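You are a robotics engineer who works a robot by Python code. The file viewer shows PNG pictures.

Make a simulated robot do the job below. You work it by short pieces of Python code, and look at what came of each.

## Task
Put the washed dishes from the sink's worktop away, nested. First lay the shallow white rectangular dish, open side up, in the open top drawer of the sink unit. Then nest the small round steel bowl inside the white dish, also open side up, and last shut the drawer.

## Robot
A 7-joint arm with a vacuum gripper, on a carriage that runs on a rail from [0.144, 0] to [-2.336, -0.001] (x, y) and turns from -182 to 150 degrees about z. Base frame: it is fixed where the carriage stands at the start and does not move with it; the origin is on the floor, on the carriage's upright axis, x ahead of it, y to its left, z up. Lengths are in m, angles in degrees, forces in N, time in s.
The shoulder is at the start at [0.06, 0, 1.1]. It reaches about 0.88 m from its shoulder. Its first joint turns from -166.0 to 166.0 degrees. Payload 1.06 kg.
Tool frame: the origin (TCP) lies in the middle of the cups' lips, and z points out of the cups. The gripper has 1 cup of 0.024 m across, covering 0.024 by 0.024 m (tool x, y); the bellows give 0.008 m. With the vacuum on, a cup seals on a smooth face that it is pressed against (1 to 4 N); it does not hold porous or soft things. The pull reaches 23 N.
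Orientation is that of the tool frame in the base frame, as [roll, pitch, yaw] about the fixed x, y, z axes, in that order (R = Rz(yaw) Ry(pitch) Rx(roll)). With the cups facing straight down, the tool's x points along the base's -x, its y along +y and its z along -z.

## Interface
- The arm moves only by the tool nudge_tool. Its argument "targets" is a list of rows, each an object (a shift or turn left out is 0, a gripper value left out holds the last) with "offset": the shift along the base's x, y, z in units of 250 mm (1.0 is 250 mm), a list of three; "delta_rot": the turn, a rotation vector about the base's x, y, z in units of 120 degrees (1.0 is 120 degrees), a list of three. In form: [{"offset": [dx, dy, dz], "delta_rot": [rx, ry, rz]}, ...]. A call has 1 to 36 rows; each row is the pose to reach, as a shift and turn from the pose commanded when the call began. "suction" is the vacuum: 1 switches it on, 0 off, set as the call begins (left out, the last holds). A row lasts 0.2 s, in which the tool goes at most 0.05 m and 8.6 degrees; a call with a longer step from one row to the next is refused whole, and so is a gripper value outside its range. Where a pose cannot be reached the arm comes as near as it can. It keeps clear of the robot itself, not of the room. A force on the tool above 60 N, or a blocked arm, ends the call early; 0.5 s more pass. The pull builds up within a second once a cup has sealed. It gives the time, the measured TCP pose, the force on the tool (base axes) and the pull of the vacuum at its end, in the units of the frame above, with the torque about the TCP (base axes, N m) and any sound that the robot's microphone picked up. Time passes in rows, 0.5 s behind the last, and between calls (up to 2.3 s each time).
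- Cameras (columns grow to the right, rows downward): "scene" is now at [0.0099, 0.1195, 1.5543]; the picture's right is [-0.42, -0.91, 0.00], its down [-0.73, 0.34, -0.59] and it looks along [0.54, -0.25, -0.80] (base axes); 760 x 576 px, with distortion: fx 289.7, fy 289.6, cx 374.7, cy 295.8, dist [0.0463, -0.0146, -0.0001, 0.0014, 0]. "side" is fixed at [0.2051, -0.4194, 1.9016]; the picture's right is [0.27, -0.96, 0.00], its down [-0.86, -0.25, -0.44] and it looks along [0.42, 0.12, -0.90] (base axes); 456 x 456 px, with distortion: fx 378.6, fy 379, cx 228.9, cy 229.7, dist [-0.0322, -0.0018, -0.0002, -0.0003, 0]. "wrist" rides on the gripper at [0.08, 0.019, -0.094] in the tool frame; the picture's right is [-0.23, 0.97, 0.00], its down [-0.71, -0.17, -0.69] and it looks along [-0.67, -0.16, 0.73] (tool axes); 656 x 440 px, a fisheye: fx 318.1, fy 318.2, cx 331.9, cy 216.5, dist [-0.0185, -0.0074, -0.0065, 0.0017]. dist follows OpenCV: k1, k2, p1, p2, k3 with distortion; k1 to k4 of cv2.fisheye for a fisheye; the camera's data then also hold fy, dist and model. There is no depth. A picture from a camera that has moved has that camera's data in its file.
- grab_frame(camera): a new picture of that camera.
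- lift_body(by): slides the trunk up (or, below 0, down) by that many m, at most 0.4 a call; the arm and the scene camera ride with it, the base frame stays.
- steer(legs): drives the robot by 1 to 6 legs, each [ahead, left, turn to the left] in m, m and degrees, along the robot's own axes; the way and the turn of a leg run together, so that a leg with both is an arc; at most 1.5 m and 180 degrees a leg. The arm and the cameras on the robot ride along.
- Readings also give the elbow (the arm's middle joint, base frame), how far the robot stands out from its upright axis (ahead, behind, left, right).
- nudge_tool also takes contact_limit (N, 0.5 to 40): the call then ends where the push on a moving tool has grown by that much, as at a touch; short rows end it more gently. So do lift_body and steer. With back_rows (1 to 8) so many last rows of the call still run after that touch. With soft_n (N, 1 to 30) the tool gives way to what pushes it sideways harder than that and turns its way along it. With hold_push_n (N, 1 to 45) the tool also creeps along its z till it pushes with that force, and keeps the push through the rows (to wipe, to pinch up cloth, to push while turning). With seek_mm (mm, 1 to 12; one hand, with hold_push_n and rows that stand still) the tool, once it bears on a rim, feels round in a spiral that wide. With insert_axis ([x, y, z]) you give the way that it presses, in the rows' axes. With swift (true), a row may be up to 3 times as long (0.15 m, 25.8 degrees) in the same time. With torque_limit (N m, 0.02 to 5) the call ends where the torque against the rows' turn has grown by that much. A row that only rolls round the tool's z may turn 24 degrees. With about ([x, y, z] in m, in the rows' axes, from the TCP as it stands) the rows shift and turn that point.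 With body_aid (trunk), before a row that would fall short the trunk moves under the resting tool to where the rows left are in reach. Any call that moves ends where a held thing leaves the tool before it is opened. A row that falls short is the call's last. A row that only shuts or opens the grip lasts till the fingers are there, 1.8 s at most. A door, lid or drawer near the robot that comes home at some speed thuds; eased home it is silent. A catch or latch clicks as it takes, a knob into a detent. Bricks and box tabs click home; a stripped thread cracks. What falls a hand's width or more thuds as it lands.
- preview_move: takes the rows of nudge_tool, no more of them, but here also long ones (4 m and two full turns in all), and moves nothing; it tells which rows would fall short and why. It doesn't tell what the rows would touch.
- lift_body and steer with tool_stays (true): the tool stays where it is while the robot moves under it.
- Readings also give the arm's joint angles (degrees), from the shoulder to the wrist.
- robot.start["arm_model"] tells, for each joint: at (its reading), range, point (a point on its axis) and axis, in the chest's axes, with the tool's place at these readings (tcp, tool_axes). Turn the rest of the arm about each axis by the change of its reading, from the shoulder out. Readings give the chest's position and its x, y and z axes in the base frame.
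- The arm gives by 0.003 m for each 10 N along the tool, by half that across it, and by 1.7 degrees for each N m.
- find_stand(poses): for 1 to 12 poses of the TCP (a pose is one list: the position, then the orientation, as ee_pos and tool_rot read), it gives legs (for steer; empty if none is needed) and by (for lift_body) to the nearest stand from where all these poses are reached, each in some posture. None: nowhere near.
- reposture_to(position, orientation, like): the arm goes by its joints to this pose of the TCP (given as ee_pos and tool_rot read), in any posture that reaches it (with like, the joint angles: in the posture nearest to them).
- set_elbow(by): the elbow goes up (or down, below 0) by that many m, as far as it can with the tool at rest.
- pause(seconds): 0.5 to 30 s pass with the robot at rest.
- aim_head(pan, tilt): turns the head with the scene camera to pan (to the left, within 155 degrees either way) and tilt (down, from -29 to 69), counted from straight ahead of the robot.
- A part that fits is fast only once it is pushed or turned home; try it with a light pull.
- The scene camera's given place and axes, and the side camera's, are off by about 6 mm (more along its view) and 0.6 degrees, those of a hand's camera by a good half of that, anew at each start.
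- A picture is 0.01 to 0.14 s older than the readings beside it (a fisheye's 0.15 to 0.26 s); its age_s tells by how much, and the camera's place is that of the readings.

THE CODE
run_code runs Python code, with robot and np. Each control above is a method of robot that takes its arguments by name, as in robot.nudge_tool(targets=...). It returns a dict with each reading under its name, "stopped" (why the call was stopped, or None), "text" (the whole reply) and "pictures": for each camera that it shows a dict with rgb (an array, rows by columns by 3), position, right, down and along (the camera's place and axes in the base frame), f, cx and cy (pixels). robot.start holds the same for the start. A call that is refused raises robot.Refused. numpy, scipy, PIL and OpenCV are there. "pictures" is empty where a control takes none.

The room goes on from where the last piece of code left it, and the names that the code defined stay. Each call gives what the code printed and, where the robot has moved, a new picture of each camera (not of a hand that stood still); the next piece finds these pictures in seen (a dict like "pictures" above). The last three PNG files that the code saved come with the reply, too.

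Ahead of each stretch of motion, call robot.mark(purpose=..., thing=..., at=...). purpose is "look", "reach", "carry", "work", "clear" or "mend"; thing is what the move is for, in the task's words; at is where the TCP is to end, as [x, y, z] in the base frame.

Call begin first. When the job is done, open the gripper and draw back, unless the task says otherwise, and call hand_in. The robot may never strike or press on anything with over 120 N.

Request:
begin()

```text
The code runs in /workdir/runs/start0.
t: 0.0
ee_pos: [0.0962, -0.4162, 1.174]
tool_rot: [180.0, 0.0, 180.0]
force: [1.1, 0.0, 0.3]
ft_torque: [-0.01, 0.01, 0.0]
pull: 0.1
joint angles: [71.1, 6.1, -15.1, 98.8, 1.7, 75.3, -86.5]
elbow: [0.0732, -0.0718, 1.4261]
trunk travel left (down, up): [-0.507, 0.083]
robot x, y, heading: [-0.0003, 0.0033, 0.1]
stands out: [0.354, 2.546, 0.219, 0.455]
chest position: [-0.0002, -0.0001, 1.1003]
chest axes: [[1.0, 0.0, 0.0], [0.0, 1.0, 0.0], [0.0, 0.0, 1.0]]
head pan, tilt: [-24.8, 53.6]
at 0 s; pictures: scene, wrist, side
```

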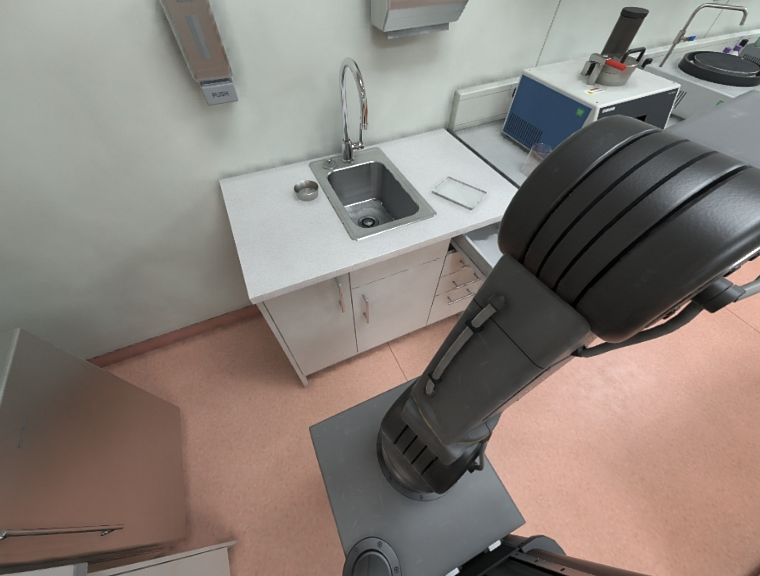

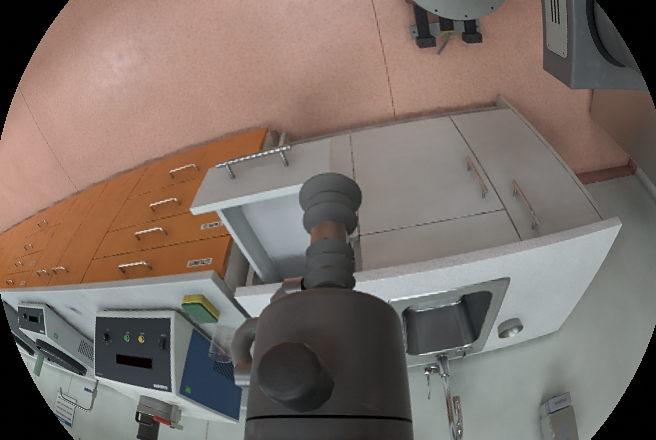

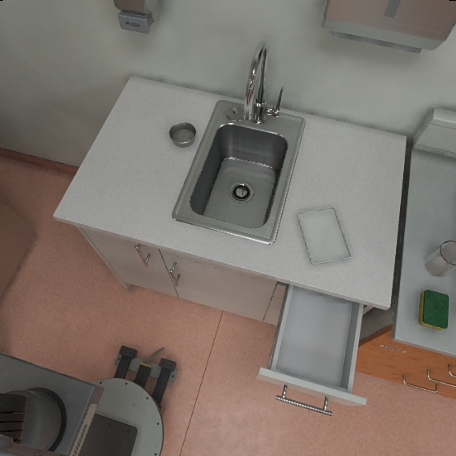

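```python
import cv2, json
from PIL import Image
S=robot.start
for k,v in S.items():
    if k not in('pictures',): print(k, v)
for n,p in S['pictures'].items():
    print(n,{k:v for k,v in p.items() if k!='rgb'})
def crop(p,x0,y0,x1,y1,s,name):
    im=Image.fromarray(p['rgb'][y0:y1,x0:x1]).resize(((x1-x0)*s,(y1-y0)*s),Image.BICUBIC); im.save(name)
P0=S['pictures']
crop(P0['side'],240,190,400,430,5,'a.png')
crop(P0['scene'],270,130,530,320,4,'b.png')
crop(P0['wrist'],160,110,400,320,4,'c.png')
```

```text
stopped None
text t: 0.0
ee_pos: [0.0962, -0.4162, 1.174]
tool_rot: [180.0, 0.0, 180.0]
force: [1.1, 0.0, 0.3]
ft_torque: [-0.01, 0.01, 0.0]
pull: 0.1
joint angles: [71.1, 6.1, -15.1, 98.8, 1.7, 75.3, -86.5]
elbow: [0.0732, -0.0718, 1.4261]
trunk travel left (down, up): [-0.507, 0.083]
robot x, y, heading: [-0.0003, 0.0033, 0.1]
stands out: [0.354, 2.546, 0.219, 0.455]
chest position: [-0.0002, -0.0001, 1.1003]
chest axes: [[1.0, 0.0, 0.0], [0.0, 1.0, 0.0], [0.0, 0.0, 1.0]]
head pan, tilt: [-24.8, 53.6]
t 0.0
ee_pos [0.0962, -0.4162, 1.174]
tool_rot [180.0, 0.0, 180.0]
force [1.1, 0.0, 0.3]
ft_torque [-0.01, 0.01, 0.0]
pull 0.1
joint angles [71.1, 6.1, -15.1, 98.8, 1.7, 75.3, -86.5]
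elbow [0.0732, -0.0718, 1.4261]
trunk travel left (down, up) [-0.507, 0.083]
robot x, y, heading [-0.0003, 0.0033, 0.1]
stands out [0.354, 2.546, 0.219, 0.455]
chest position [-0.0002, -0.0001, 1.1003]
chest axes [[1.0, 0.0, 0.0], [0.0, 1.0, 0.0], [0.0, 0.0, 1.0]]
head pan, tilt [-24.8, 53.6]
arm_model {'at': [71.1, 6.13, -15.05, 98.78, 1.67, 75.3, -86.51], 'range': [[-164.0, 164.0], [-84.0, 118.0], [-147.0, 147.0], [2.0, 147.0], [-164.0, 164.0], [-115.0, 115.0], [-172.0, 172.0]], 'point': [[0.06, 0.0, -0.1637], [0.06, 0.0, 0.0], [0.0634, -0.01, 0.0988], [0.0739, -0.0702, 0.3256], [0.0821, -0.1869, 0.3332], [0.0961, -0.4151, 0.2732], [0.0962, -0.4151, 0.2032]], 'axis': [[0.0, 0.0, -1.0], [0.9461, 0.3239, 0.0], [0.0346, -0.101, 0.9943], [0.9973, 0.0685, -0.0277], [0.0593, -0.9655, -0.2537], [0.9981, 0.0612, 0.0004], [0.0004, 0.0, -1.0]], 'slides': [False, False, False, False, False, False, False], 'tcp': [0.0962, -0.4151, 0.0752], 'tool_axes': [[-1.0, -0.0003, -0.0004], [-0.0003, 1.0, 0.0], [0.0004, 0.0, -1.0]]}
scene {'position': array([0.0099, 0.1195, 1.5543]), 'right': array([-0.4191, -0.908 ,  0.    ]), 'down': array([-0.7307,  0.3373, -0.5936]), 'along': array([ 0.539 , -0.2488, -0.8048]), 'f': 289.7, 'cx': 374.7, 'cy': 295.8, 'fy': 289.6, 'dist': array([ 0.0463, -0.0146, -0.0001,  0.0014,  0.    ]), 'model': 'radial', 'age_s': 0.131}
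wrist {'position': array([ 0.0183, -0.3955,  1.2695]), 'right': array([2.349e-01, 9.720e-01, 9.000e-04]), 'down': array([ 0.7082, -0.1718,  0.6848]), 'along': array([ 0.6657, -0.1602, -0.7288]), 'f': 318.1, 'cx': 331.9, 'cy': 216.5, 'fy': 318.2, 'dist': array([-0.0185, -0.0074, -0.0065,  0.0017]), 'model': 'fisheye', 'age_s': 0.193}
side {'position': array([ 0.2051, -0.4194,  1.9016]), 'right': array([ 0.274 , -0.9617,  0.    ]), 'down': array([-0.8648, -0.2464, -0.4376]), 'along': array([ 0.4208,  0.1199, -0.8992]), 'f': 378.6, 'cx': 228.9, 'cy': 229.7, 'fy': 379.0, 'dist': array([-0.0322, -0.0018, -0.0002, -0.0003,  0.    ]), 'model': 'radial', 'age_s': 0.122}
at 0 s; pictures: a.png, b.png, c.png
```

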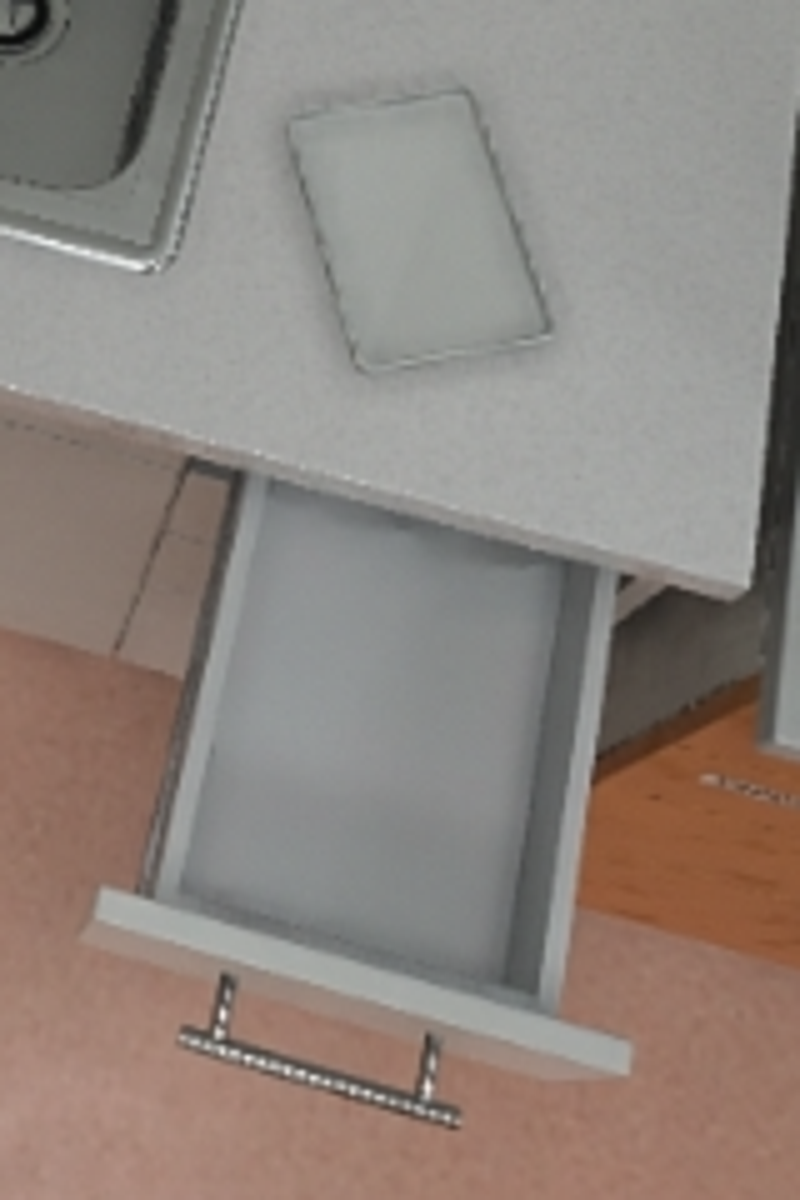

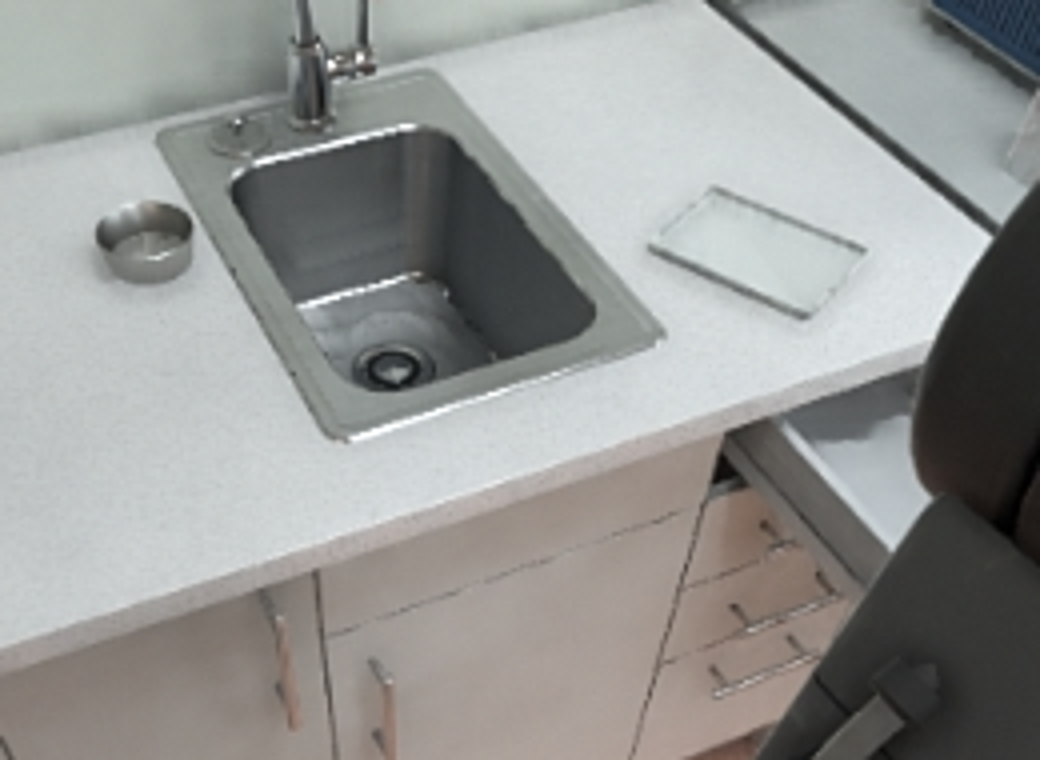

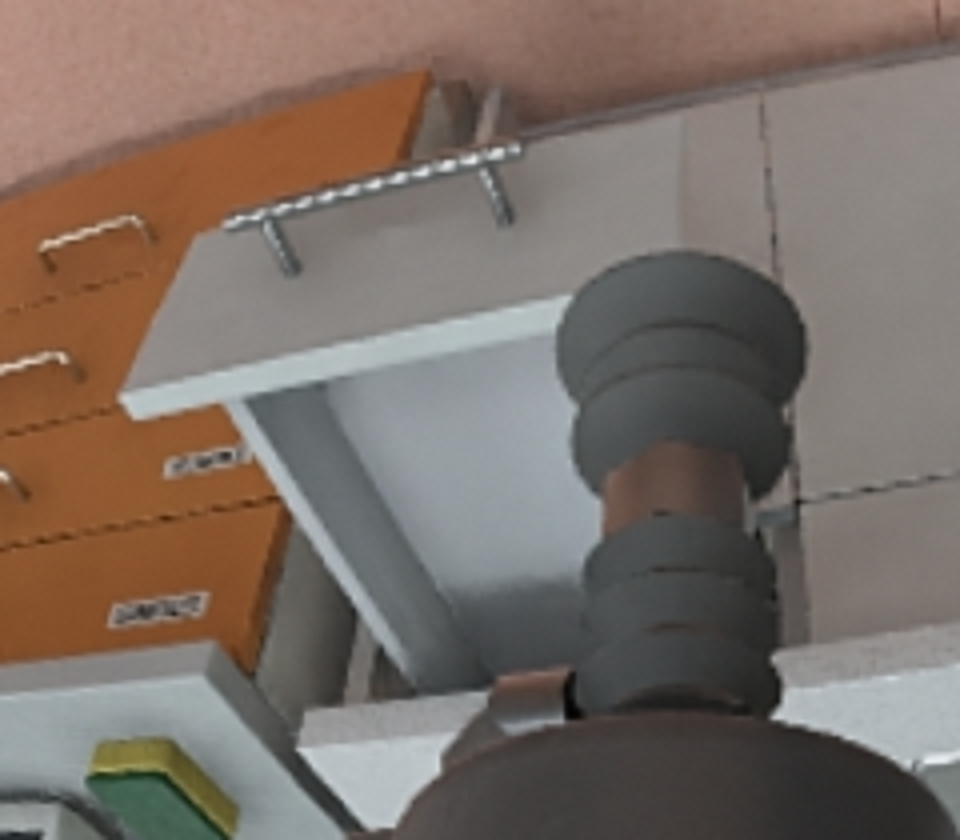

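```python
from scipy.spatial.transform import Rotation as Rot
from scipy.optimize import least_squares
np.set_printoptions(precision=4,suppress=True)
def K(p): return np.array([[p['f'],0,p['cx']],[0,p['fy'],p['cy']],[0,0,1.]])
def Rc(p): return np.array([p['right'],p['down'],p['along']]).T
def ray(p,u,v):
    pt=np.array([[[u,v]]],float)
    if p['model']=='fisheye': q=cv2.fisheye.undistortPoints(pt,K(p),np.array(p['dist'],float))
    else: q=cv2.undistortPointsIter(pt,K(p),np.array(p['dist'],float),None,None,(3,100,1e-9))
    d=Rc(p)@np.array([q[0,0,0],q[0,0,1],1]); return np.array(p['position']),d/np.linalg.norm(d)
def proj(p,X):
    X=np.atleast_2d(np.array(X,float)); Xc=(X-p['position'])@Rc(p)
    if p['model']=='fisheye': q,_=cv2.fisheye.projectPoints(Xc.reshape(-1,1,3),np.zeros(3),np.zeros(3),K(p),np.array(p['dist'],float))
    else: q,_=cv2.projectPoints(Xc.reshape(-1,1,3),np.zeros(3),np.zeros(3),K(p),np.array(p['dist'],float))
    return q.reshape(-1,2)
def onz(p,u,v,z):
    o,d=ray(p,u,v); return o+d*(z-o[2])/d[2]
def tri(obs):
    A=np.zeros((3,3));b=np.zeros(3);rs=[]
    for p,(u,v) in obs:
        o,d=ray(p,u,v);M=np.eye(3)-np.outer(d,d);A+=M;b+=M@o;rs.append((o,M))
    X=np.linalg.solve(A,b); return X,np.array([np.linalg.norm(M@(X-o)) for o,M in rs])
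def uc(x0,y0,s): return lambda u,v:(x0+(u+.5)/s-.5,y0+(v+.5)/s-.5)
a=uc(240,190,5);b=uc(270,130,4);c=uc(160,110,4)
sd,sc,wr=P0['side'],P0['scene'],P0['wrist']
for n,o in dict(
 d1=[(sd,a(287,122)),(sc,b(648,245))],d2=[(sd,a(468,90)),(sc,b(714,186))],d3=[(sd,a(552,335)),(sc,b(868,248))],d4=[(sd,a(362,372)),(sc,b(806,316))],
 ctrFR=[(sd,a(750,585)),(wr,c(300,748))],
 ctrFL=[(sd,(54,215)),(sc,(250,298)),(wr,(621,224))],
 ctrBL=[(sd,(131,76)),(sc,(219,180))],
 ctrBR=[(sd,(407,136)),(sc,(444,128))],
 sinkFR=[(sd,a(160,270)),(sc,b(665,340))],
 frontTR=[(sd,a(630,1075)),(wr,c(120,395))],
 frontTRb=[(sd,a(632,1043)),(wr,c(132,420))],
 hR=[(sd,a(460,1118)),(wr,c(224,222))],hL=[(sd,a(180,1035)),(wr,c(522,150))],
 postR=[(sd,a(433,1037)),(wr,c(292,272))],postL=[(sd,a(229,977)),(wr,c(506,222))],
 bowl=[(sd,(182.5,132)),(sc,b(145,226)),(wr,(511,330))],
 drain=[(sd,(241,192)),(sc,b(395,369))],
 ).items(): print(n,*tri(o))
crop(sd,155,105,215,165,14,'a.png')
crop(sc,280,165,335,215,16,'b.png')
crop(sd,285,195,365,275,12,'c.png')
```

```text
d1 [ 0.7717 -0.4646  0.9235] [0.005 0.005]
d2 [ 0.8182 -0.5633  0.9298] [0.0046 0.0046]
d3 [ 0.6768 -0.6331  0.9294] [0.0046 0.0046]
d4 [ 0.6302 -0.5365  0.92  ] [0.0044 0.0044]
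ctrFR [ 0.5809 -0.7735  0.8744] [0.0013 0.0013]
ctrFL [0.5834 0.2394 0.8869] [0.0047 0.0114 0.0101]
ctrBL [1.1666 0.2267 0.9203] [0.0042 0.0042]
ctrBR [ 1.1529 -0.757   0.9293] [0.0036 0.0036]
sinkFR [ 0.6614 -0.4151  0.9141] [0.0034 0.0034]
frontTR [ 0.318  -0.7491  0.8475] [0.0018 0.0018]
frontTRb [ 0.3323 -0.748   0.8507] [0.0008 0.0008]
hR [ 0.2775 -0.6849  0.7861] [0.0006 0.0006]
hL [ 0.277  -0.5313  0.7912] [0.0013 0.0013]
postR [ 0.3135 -0.6635  0.7872] [0.0004 0.0004]
postL [ 0.3131 -0.5508  0.7888] [0.0014 0.0014]
bowl [ 0.9694 -0.0455  0.9203] [0.0034 0.0197 0.0178]
drain [ 0.8977 -0.2649  0.7591] [0.0043 0.0043]
at 0 s; pictures: a.png, b.png, c.png
```

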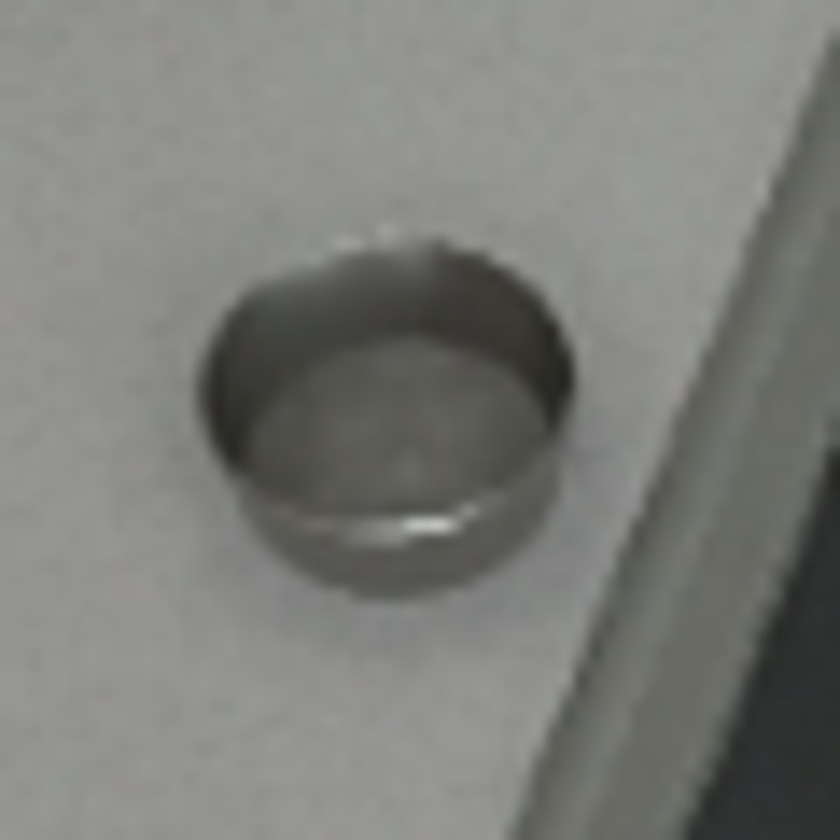

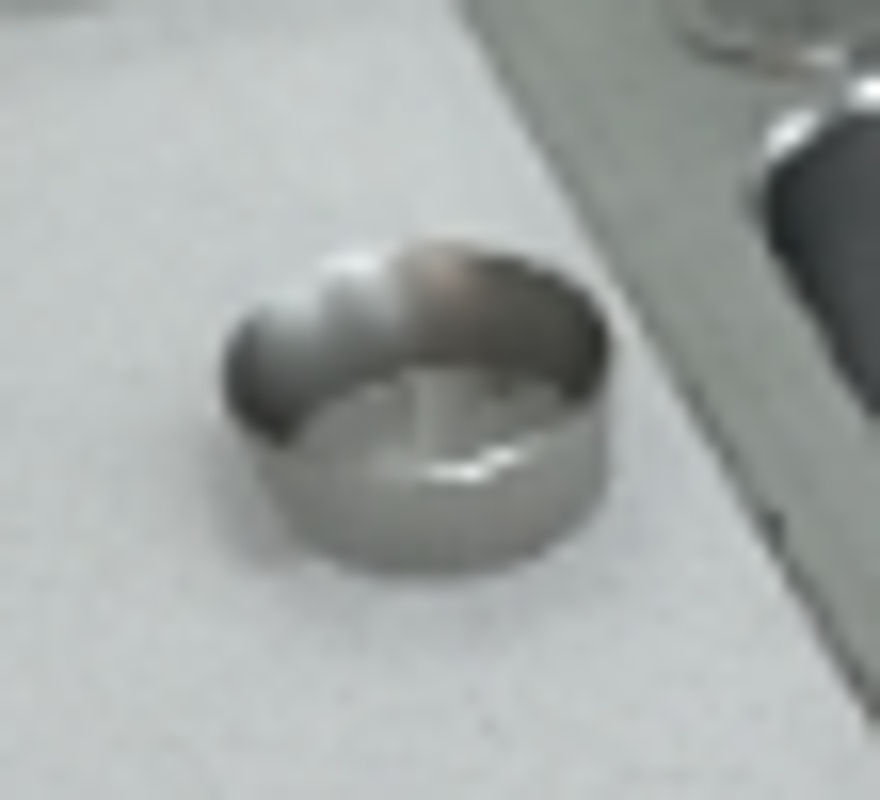

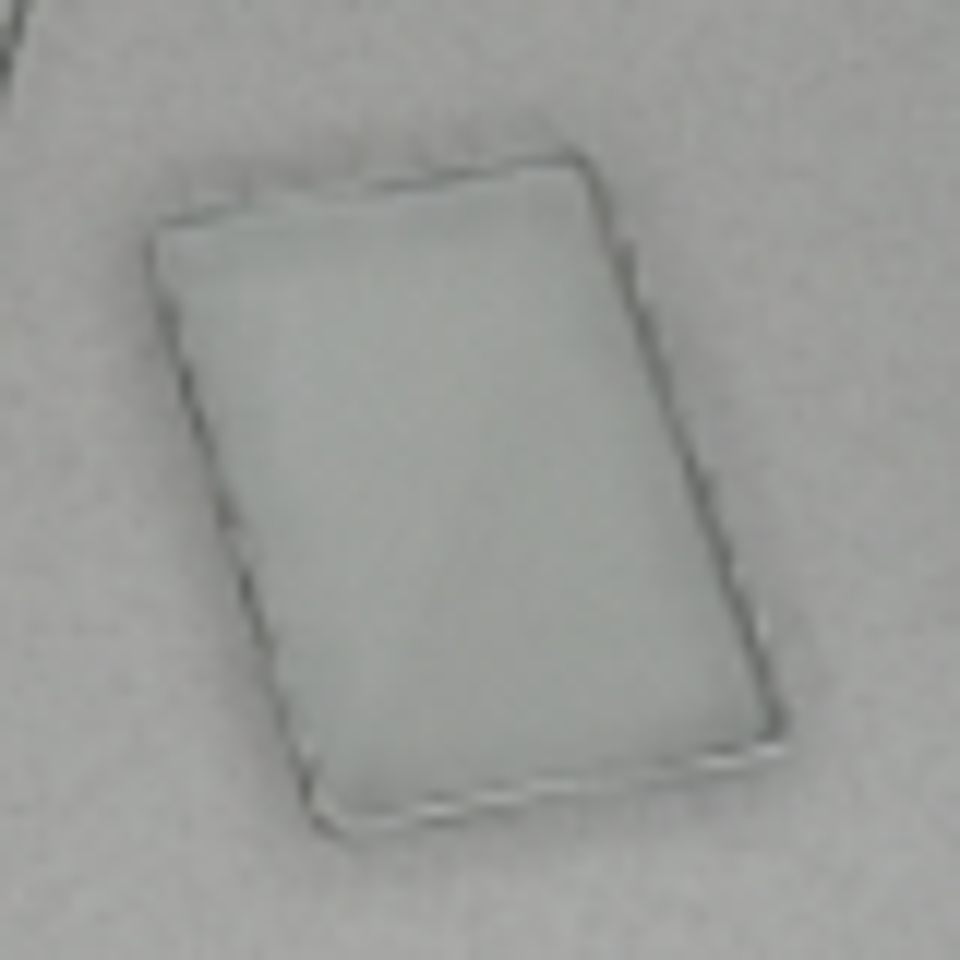

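```python
def avg(cam,n=6):
    ims=[]
    for i in range(n):
        p=robot.grab_frame(camera=cam)['pictures'][cam]; ims.append(p['rgb'].astype(float))
    p=dict(p); p['rgb']=np.mean(ims,0).round().astype(np.uint8); return p
sd,sc,wr=avg('side'),avg('scene'),avg('wrist')
for p in (sd,sc,wr): print(p['position'],p['along'])
from PIL import ImageDraw
def tiles(items,name,r=12,s=10,cols=5):
    W=(2*r+1)*s; rows=(len(items)+cols-1)//cols
    out=Image.new('RGB',(cols*W,rows*W))
    for i,(lab,p,(u,v)) in enumerate(items):
        M=np.array([[s,0,W/2-.5-u*s],[0,s,W/2-.5-v*s]],float)
        t=cv2.warpAffine(p['rgb'],M,(W,W),flags=cv2.INTER_CUBIC).astype(float)
        lo,hi=np.percentile(t,[0.5,99.5]); t=np.clip((t-lo)/(hi-lo+1e-6)*255,0,255).astype(np.uint8)
        im=Image.fromarray(t);d=ImageDraw.Draw(im);m=W/2
        d.ellipse([m-2,m-2,m+2,m+2],fill=(255,0,0));d.text((3,3),lab,fill=(255,255,0));d.rectangle([0,0,W-1,W-1],outline=(0,0,0))
        out.paste(im,((i%cols)*W,(i//cols)*W))
    out.save(name)
crop(wr,380,180,640,400,4,'a.png')
crop(sd,40,60,320,340,4,'b.png')
crop(sc,200,110,520,400,4,'c.png')
```

```text
[ 0.2051 -0.4194  1.9016] [ 0.4208  0.1199 -0.8992]
[0.0099 0.1195 1.5543] [ 0.539  -0.2488 -0.8048]
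[ 0.0183 -0.3955  1.2695] [ 0.6657 -0.1602 -0.7288]
at 0 s; pictures: a.png, b.png, c.png
```

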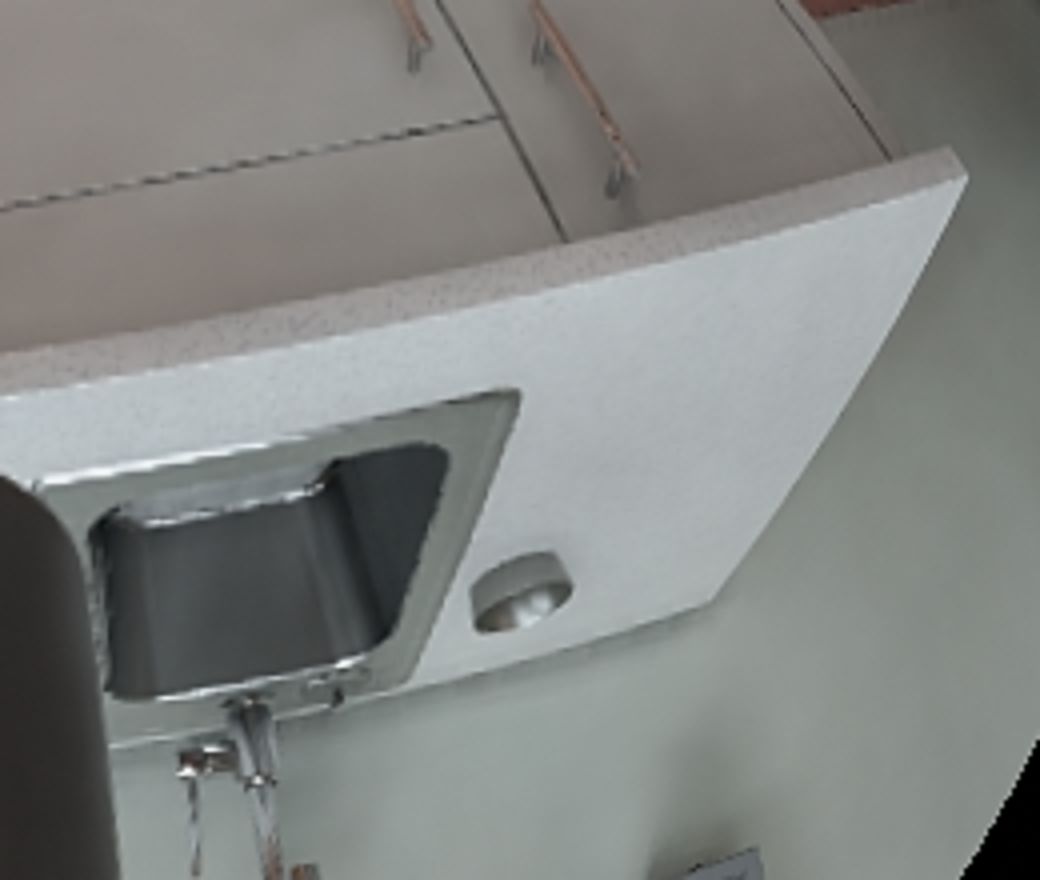

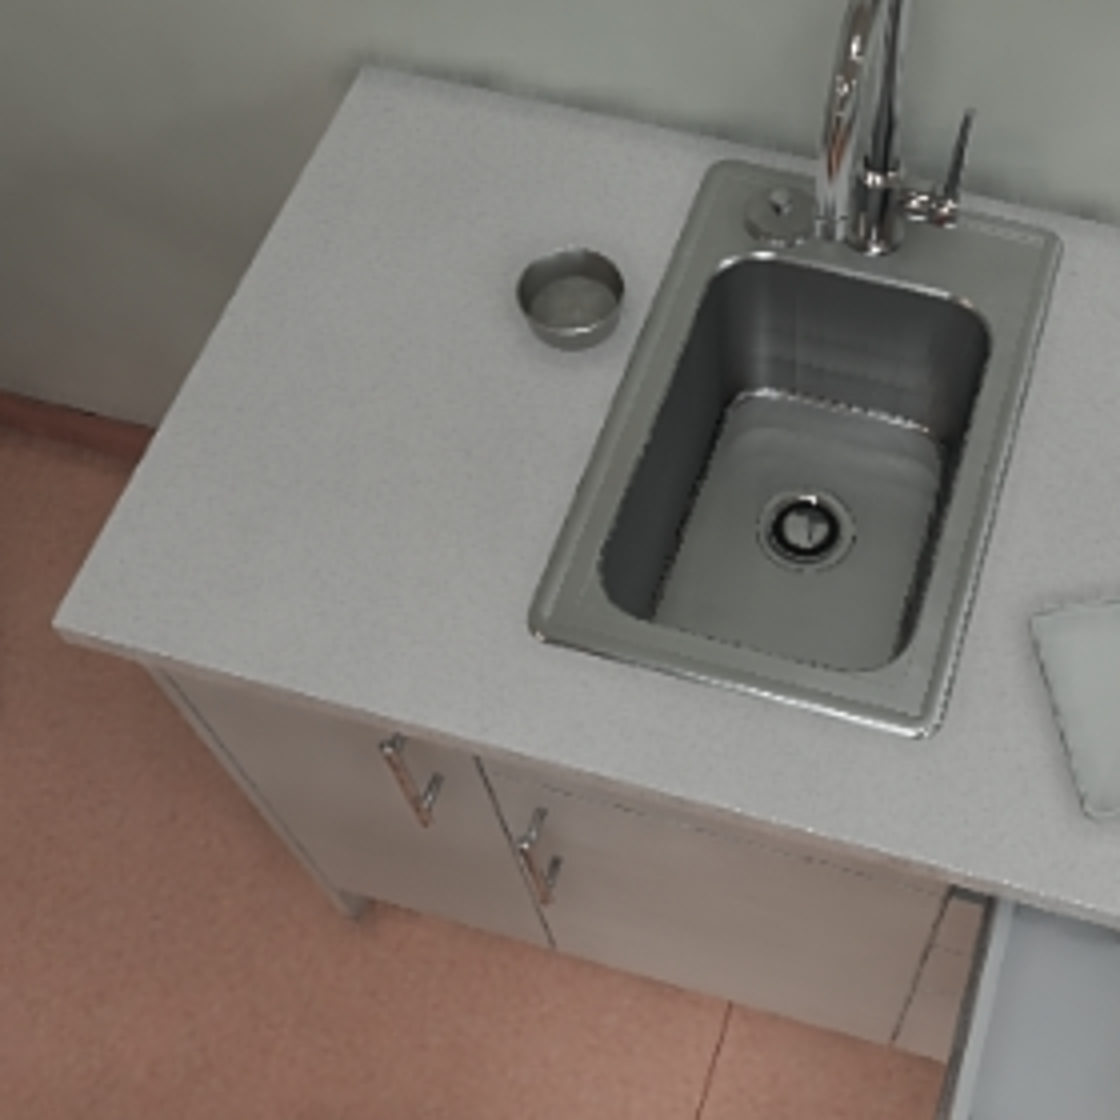

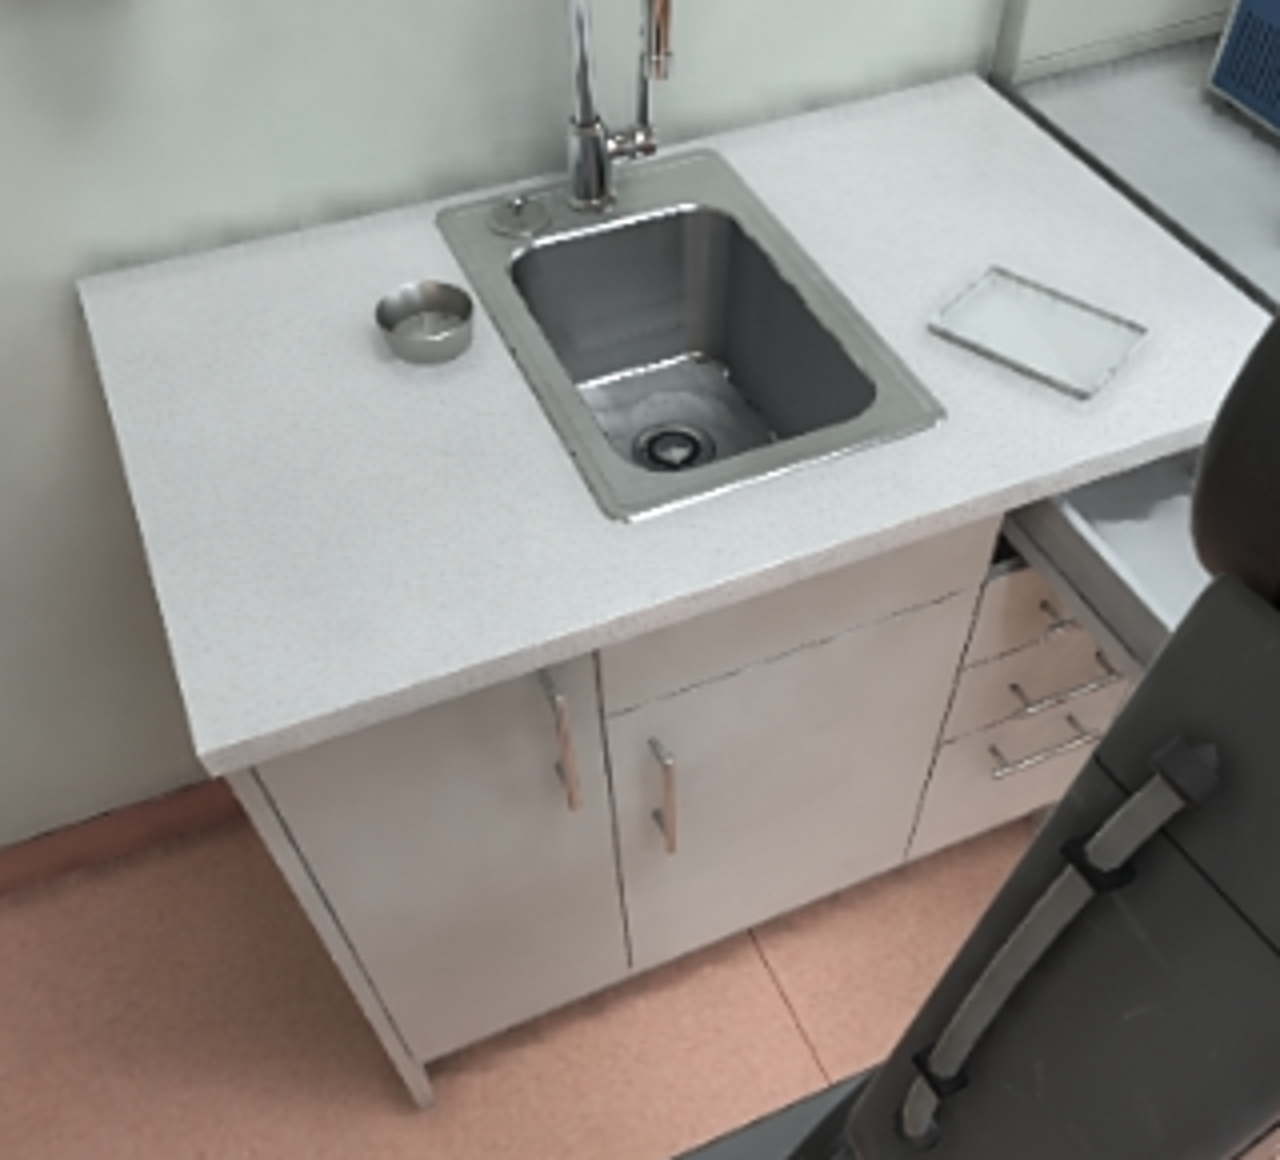

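```python
w2=uc(380,180,4); s2=uc(40,60,4); c2=uc(200,110,4)
sB=uc(155,105,14); cB=uc(280,165,16); sD=uc(285,195,12)
OBS=dict(
 d1=[('sd',sD(146,226)),('sc',c2(928,326))],d2=[('sd',sD(584,153)),('sc',c2(993,266))],d3=[('sd',sD(787,745)),('sc',c2(1148,329))],d4=[('sd',sD(320,836)),('sc',c2(1087,395))],
 FR=[('sd',a(750,585)),('wr',c(300,748))],
 FL=[('sd',s2(52,623)),('sc',c2(200,757)),('wr',w2(968,177))],
 FLb=[('sd',s2(67,640)),('sc',c2(211,777)),('wr',w2(948,146))],
 BL=[('sd',s2(362,67)),('sc',c2(77,281)),('wr',w2(712,601))],
 BR=[('sd',(407,136)),('sc',c2(975,73))],
 T=[('sc',c2(606,716)),('wr',w2(499,117))],
 foot=[('sd',s2(353,920)),('sc',c2(423,1108))],
 doorb=[('sd',s2(555,948)),('sc',c2(631,968))],
 h1t=[('sd',s2(388,745)),('sc',c2(560,697)),('wr',w2(634,175))],
 h1b=[('sd',s2(427,825)),('sc',c2(575,809))],
 h2t=[('sd',s2(524,843)),('sc',c2(668,760)),('wr',w2(427,48))],
 h2b=[('sd',s2(549,903)),('sc',c2(671,853))],
 frontTR=[('sd',a(630,1075)),('wr',c(120,395))],
 frontTRb=[('sd',a(632,1043)),('wr',c(132,420))],
 hR=[('sd',a(460,1118)),('wr',c(224,222))],hL=[('sd',a(180,1035)),('wr',c(522,150))],
 postR=[('sd',a(433,1037)),('wr',c(292,272))],postL=[('sd',a(229,977)),('wr',c(506,222))],
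 bowl=[('sd',sB(386,385)),('sc',cB(418,362)),('wr',w2(523,606))],
 drain=[('sd',s2(805,528)),('sc',c2(675,449))],
 plug=[('sd',s2(781,198)),('sc',c2(519,201)),('wr',w2(338,700))],
 spout=[('sd',s2(830,236)),('sc',c2(659,78))],
)
CAM=dict(sd=sd,sc=sc,wr=wr)
def adj(p,x):
    q=dict(p); R=Rc(p); u,_,vt=np.linalg.svd(R);R=u@vt
    q['position']=np.array(p['position'])+R@x[:3]; R=R@Rot.from_rotvec(x[3:]).as_matrix()
    q['right'],q['down'],q['along']=R.T; return q
def BA(OBS,CAM,extra=None):
    names=list(OBS); g=['sd','sc','wr']
    X0=np.array([tri([(CAM[k],uv) for k,uv in OBS[n]])[0] for n in names])
    def un(x):
        C={k:adj(p,x[6*g.index(k[:2]):6*g.index(k[:2])+6]) for k,p in CAM.items()}
        return C,dict(zip(names,x[18:].reshape(-1,3)))
    def f(x):
        C,X=un(x); r=[]
        for n in names:
            for k,uv in OBS[n]: r+=list((proj(C[k],X[n])[0]-uv)/0.5)
        for i,s in enumerate([1,1,.55]):
            r+=list(x[6*i:6*i+3]/(np.array([.004,.004,.007])*s))+list(x[6*i+3:6*i+6]/(np.radians(.4)*s))
        for n in('FR','BL','BR'): r.append((X[n][2]-X['FL'][2])/.001)
        r.append(X['foot'][2]/.003)
        if extra: r+=extra(X)
        return np.array(r)
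    s=least_squares(f,np.r_[np.zeros(18),X0.ravel()],loss='soft_l1',f_scale=2)
    C,X=un(s.x); print(s.cost,s.x[:18].reshape(3,6))
    for n in names: print(n,X[n],[round(float(np.linalg.norm(proj(C[k],X[n])[0]-uv)),1) for k,uv in OBS[n]])
    return C,X,s.x[:18].reshape(3,6)
C,X,OFF=BA(OBS,CAM)
zf=X['frontTR'][2]
for n,uv in dict(frontTL=(95,918),frontTLb=(103,887)).items(): print(n,onz(C['sd'],*a(*uv),zf))
for z in (0.82,0.835):
  for n,uv in dict(inRf=(540,1008),inRb=(597,570),inLf=(160,895),inLb=(262,478),outRf=(557,1010)).items(): print(z,n,onz(C['sd'],*a(*uv),z))
  print('wr',onz(C['wr'],*c(243,402),z),onz(C['wr'],*c(430,690),z))
for z in (0.74,0.76,0.78):
  print(z,onz(C['sd'],*a(505,985),z),onz(C['sd'],*a(565,570),z),onz(C['sd'],*a(183,890),z),onz(C['wr'],*c(325,385),z),onz(C['wr'],*c(455,605),z))
```

```text
17.658254455817328 [[ 0.0027 -0.0003  0.0059 -0.0018  0.0018 -0.0041]
 [ 0.0005  0.0004  0.0025 -0.0183  0.0007 -0.0084]
 [ 0.0007  0.0002 -0.004  -0.0037 -0.0034  0.    ]]
d1 [ 0.7878 -0.4714  0.8894] [0.1, 0.1]
d2 [ 0.8376 -0.5736  0.8938] [0.1, 0.2]
d3 [ 0.6901 -0.6458  0.8961] [0.2, 0.3]
d4 [ 0.6375 -0.5432  0.8938] [0.2, 0.3]
FR [ 0.5802 -0.7749  0.8804] [0.3, 0.4]
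FL [0.5784 0.2416 0.8806] [0.2, 0.5, 0.2]
FLb [0.5798 0.243  0.8513] [0.1, 0.2, 0.1]
BL [1.19   0.2419 0.8809] [0.1, 0.3, 0.5]
BR [ 1.1949 -0.7768  0.8807] [0.1, 0.1]
T [ 0.6177 -0.0679  0.7072] [0.3, 0.2]
foot [ 0.6183  0.2369 -0.0004] [0.6, 0.6]
doorb [ 0.6129 -0.0662  0.1781] [0.1, 0.1]
h1t [ 0.5798 -0.0187  0.8107] [0.4, 0.6, 0.2]
h1b [ 0.577  -0.017   0.6426] [0.1, 0.1]
h2t [ 0.5775 -0.1117  0.669 ] [0.2, 0.5, 0.5]
h2b [ 0.5786 -0.1114  0.4931] [0.1, 0.1]
frontTR [ 0.3208 -0.7542  0.8467] [0.5, 0.5]
frontTRb [ 0.3351 -0.7529  0.8503] [0.0, 0.0]
hR [ 0.2807 -0.691   0.7822] [0.4, 0.4]
hL [ 0.2804 -0.536   0.7863] [0.1, 0.0]
postR [ 0.3166 -0.669   0.7843] [0.2, 0.2]
postL [ 0.3163 -0.5556  0.7853] [0.2, 0.1]
bowl [ 0.9717 -0.0437  0.9092] [0.1, 0.2, 0.2]
drain [ 0.9183 -0.2668  0.7155] [0.4, 0.4]
plug [ 1.1226 -0.1842  0.901 ] [0.6, 0.7, 0.5]
spout [ 0.9341 -0.2675  1.0833] [0.5, 0.6]
frontTL [ 0.3195 -0.4738  0.8467]
frontTLb [ 0.3356 -0.4741  0.8467]
0.82 inRf [ 0.3427 -0.7129  0.82  ]
0.82 inRb [ 0.5869 -0.7093  0.82  ]
0.82 inLf [ 0.3433 -0.506   0.82  ]
0.82 inLb [ 0.5875 -0.51    0.82  ]
0.82 outRf [ 0.3442 -0.7217  0.82  ]
wr [ 0.3619 -0.7103  0.82  ] [ 0.6152 -0.7099  0.82  ]
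0.835 inRf [ 0.3409 -0.7088  0.835 ]
0.835 inRb [ 0.5816 -0.7053  0.835 ]
0.835 inLf [ 0.3414 -0.5048  0.835 ]
0.835 inLb [ 0.5823 -0.5088  0.835 ]
0.835 outRf [ 0.3423 -0.7176  0.835 ]
wr [ 0.3504 -0.6998  0.835 ] [ 0.5954 -0.6995  0.835 ]
0.74 [ 0.3595 -0.7133  0.74  ] [ 0.6095 -0.7114  0.74  ] [ 0.3597 -0.5245  0.74  ] [ 0.4234 -0.7102  0.74  ] [ 0.6291 -0.7084  0.74  ]
0.76 [ 0.3569 -0.7083  0.76  ] [ 0.6026 -0.7063  0.76  ] [ 0.3571 -0.5227  0.76  ] [ 0.4081 -0.6984  0.76  ] [ 0.6061 -0.6966  0.76  ]
0.78 [ 0.3542 -0.7032  0.78  ] [ 0.5956 -0.7013  0.78  ] [ 0.3545 -0.5209  0.78  ] [ 0.3928 -0.6865  0.78  ] [ 0.5831 -0.6848  0.78  ]
at 0 s; pictures: none, as the robot has not moved
```

```python
for n,p in dict(dish=[0.738,-0.558,0.885,180,0,180],dishup=[0.738,-0.558,0.95,180,0,180],bowl=[0.972,-0.044,0.883,180,0,180],bowlup=[0.972,-0.044,0.96,180,0,180],drawer=[0.46,-0.613,0.745,180,0,154]).items():
    try:
        r=robot.find_stand(poses=[p]); print(n,r['text'] if r else r)
    except Exception as e: print(n,'EX',e)
```

```text
dish legs: None
by: None
dishup legs: None
by: None
bowl legs: None
by: None
bowlup legs: None
by: None
drawer legs: [[0.1413, 0.0001, 0.0], [0.0, 0.0, -30.0]]
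by: -0.1
at 0 s; pictures: scene, wrist, side
```

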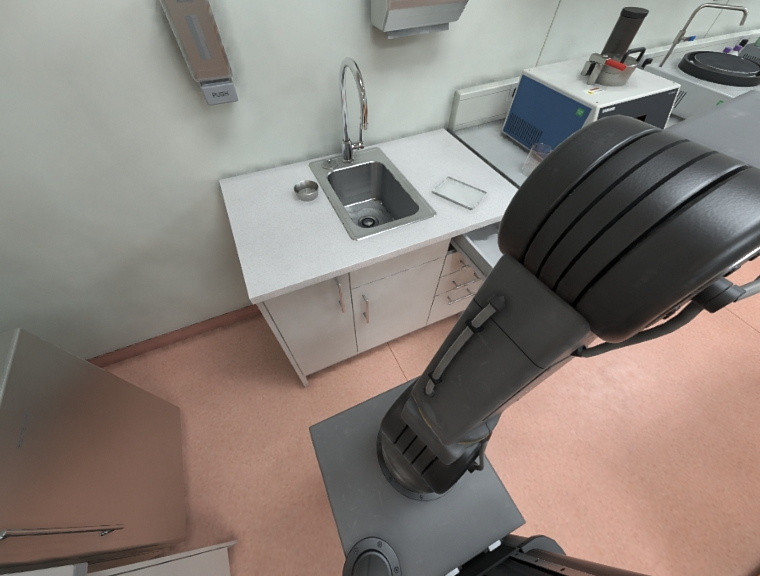

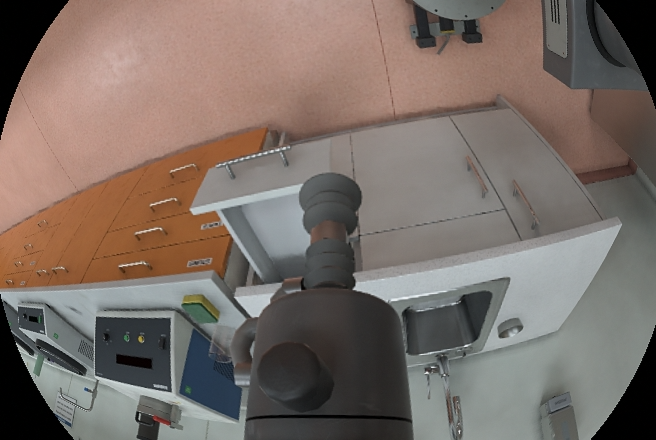

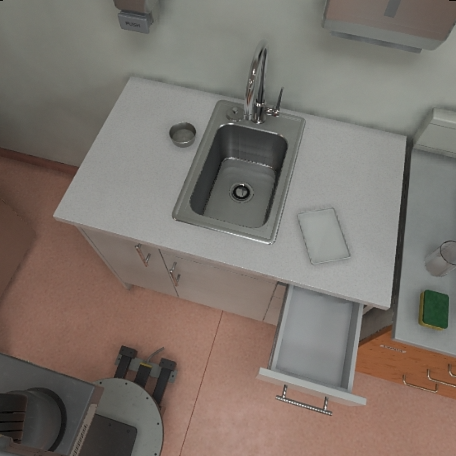

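```python
def Rtool(yaw,tilt=0,az=0):
    # tool down with given yaw, then leaned so that the cup points outward along azimuth az
    R0=Rot.from_euler('xyz',[180,0,yaw],degrees=True)
    ax=np.array([np.sin(np.radians(az)),-np.cos(np.radians(az)),0])
    return Rot.from_rotvec(ax*np.radians(tilt))*R0
def pose(p,R): return [float(x) for x in p]+[float(x) for x in R.as_euler('xyz',degrees=True)]
print(Rtool(180,25,-43).as_matrix())
for n,p,az,yaw in (('dish',[0.738,-0.558,0.887],-44,-134),('bowl',[0.972,-0.044,0.886],-1,-91)):
    for t in (20,23,26,29,32,36):
        r=robot.find_stand(poses=[pose(p,Rtool(yaw,t,az))]); print(n,t,r['text'].replace('\n',' '))
for p in ([0.66,-0.53,0.885],[0.65,-0.523,0.885],[0.64,-0.52,0.885],[0.875,-0.044,0.885],[0.86,-0.044,0.885]):
    print(p,robot.find_stand(poses=[pose(p,Rtool(-134))])['text'].replace('\n',' '))
print('sink',[onz(C['sd'],*s2(*uv),0.882) for uv in [(940,720),(1064,240),(527,625),(708,168)]])
print('floor left',[onz(C['sc'],*uv,0) for uv in [(180,405),(188,540)]],[onz(C['sc'],235,541,z) for z in (0,0.5,0.9)])
print('chest',[onz(C['sc'],*uv,0.92) for uv in [(310,427),(525,521)]])
print('bowl rim',[onz(C['sd'],*sB(*uv),0.91) for uv in [(196,395),(576,380),(400,236),(380,535)]])
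print('bowl floor',[onz(C['sd'],*sB(*uv),0.882) for uv in [(240,470),(560,460),(410,335),(390,600)]])
```

```text
[[-0.9499  0.0467  0.3091]
 [-0.0467  0.9564 -0.2882]
 [-0.3091 -0.2882 -0.9063]]
dish 20 legs: None by: None
dish 23 legs: None by: None
dish 26 legs: None by: None
dish 29 legs: None by: None
dish 32 legs: None by: None
dish 36 legs: [[0.1413, 0.0001, 0.0], [0.0, 0.0, -30.0]] by: 0.0
bowl 20 legs: None by: None
bowl 23 legs: None by: None
bowl 26 legs: None by: None
bowl 29 legs: None by: None
bowl 32 legs: None by: None
bowl 36 legs: None by: None
[0.66, -0.53, 0.885] legs: None by: None
[0.65, -0.523, 0.885] legs: None by: None
[0.64, -0.52, 0.885] legs: None by: None
[0.875, -0.044, 0.885] legs: None by: None
[0.86, -0.044, 0.885] legs: None by: None
sink [array([ 0.688 , -0.4267,  0.882 ]), array([ 1.1652, -0.4275,  0.882 ]), array([ 0.6779, -0.1081,  0.882 ]), array([ 1.1578, -0.1057,  0.882 ])]
floor left [array([0.7959, 0.8413, 0.    ]), array([0.2214, 0.8399, 0.    ])] [array([ 0.1388,  0.67  , -0.    ]), array([0.0975, 0.4924, 0.5   ]), array([0.0645, 0.3503, 0.9   ])]
chest [array([0.1769, 0.1822, 0.92  ]), array([-0.113 , -0.1083,  0.92  ])]
bowl rim [array([ 0.9555, -0.0014,  0.91  ]), array([ 0.9848, -0.0864,  0.91  ]), array([ 1.015 , -0.0318,  0.91  ]), array([ 0.9283, -0.057 ,  0.91  ])]
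bowl floor [array([ 0.958 , -0.0077,  0.882 ]), array([ 0.9823, -0.081 ,  0.882 ]), array([ 1.0088, -0.0335,  0.882 ]), array([ 0.9311, -0.0554,  0.882 ])]
at 0 s; pictures: scene, wrist, side
```

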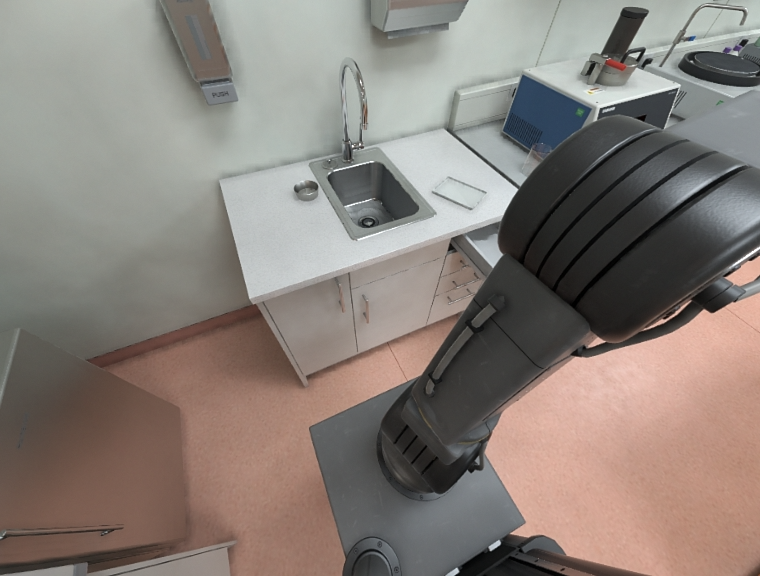

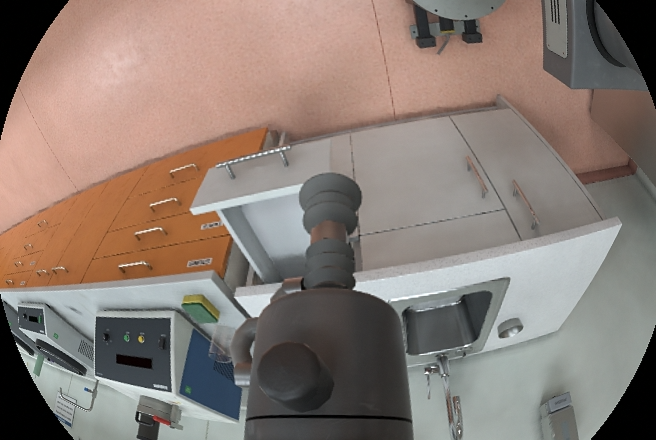

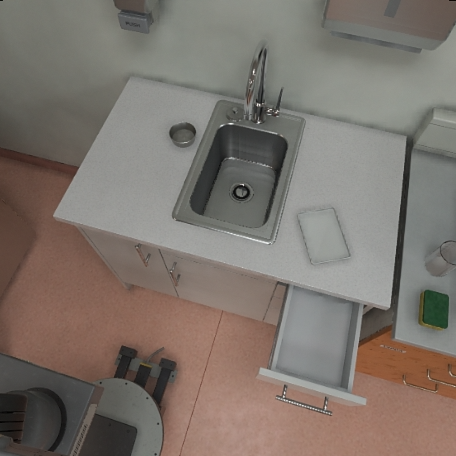

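```python
AM=S['arm_model']
def FK(q):
    pts=np.array(AM['point']+[AM['tcp']],float); ax=np.array(AM['axis'],float); T=np.array(AM['tool_axes'],float)
    for i in range(7):
        R=Rot.from_rotvec(ax[i]/np.linalg.norm(ax[i])*np.radians(q[i]-AM['at'][i]))
        pts[i+1:]=pts[i]+R.apply(pts[i+1:]-pts[i]); T=R.apply(T)
        if i<6: ax[i+1:]=R.apply(ax[i+1:])
    return pts,T.T
for q4 in (2,6,12,20,25,30,35,40,50,60):
    q=list(AM['at']);q[3]=q4;pts,_=FK(q);print(q4,np.linalg.norm(pts[5]-pts[1]))
cur_p=np.array(S['ee_pos']);cur_R=Rot.from_euler('xyz',S['tool_rot'],degrees=True)
def rows(PR,p0=None,R0=None):
    p0=cur_p if p0 is None else p0; R0=cur_R if R0 is None else R0
    return [dict(offset=[float(x) for x in (np.array(p)-p0)/.25],delta_rot=[float(x) for x in np.degrees((R*R0.inv()).as_rotvec())/120]) for p,R in PR]
az=-14;u=np.array([np.cos(np.radians(az)),np.sin(np.radians(az)),0])
ds=[0.55,0.62,0.64,0.65,0.66,0.665,0.67,0.675,0.68,0.685,0.69,0.70]
PR=[([0.4,-0.35,1.05],Rtool(-140))]+[(np.array([0.06,0,0.885])+u*d,Rtool(-104)) for d in ds]
print(robot.preview_move(targets=rows(PR))['text'])
```

```text
2 0.6800989317052261
6 0.6818541229005981
12 0.6829297720859695
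20 0.6814540514414023
25 0.6788456254215096
30 0.6749457225984876
35 0.6697617796547769
40 0.6633036822677061
50 0.6466166968136619
60 0.6250120196419253
would fall short: row 12, 13 (row 12: the arm is stretched; short by 0.007 m and 0.0 degrees; no clear posture reaches the last pose from here; it does with the tool turned by [-7.0, -29.0, 0.0] degrees about the base axes; with body_aid the robot looks for a place from which the rows are in reach)
at 0 s; pictures: scene, wrist, side
```

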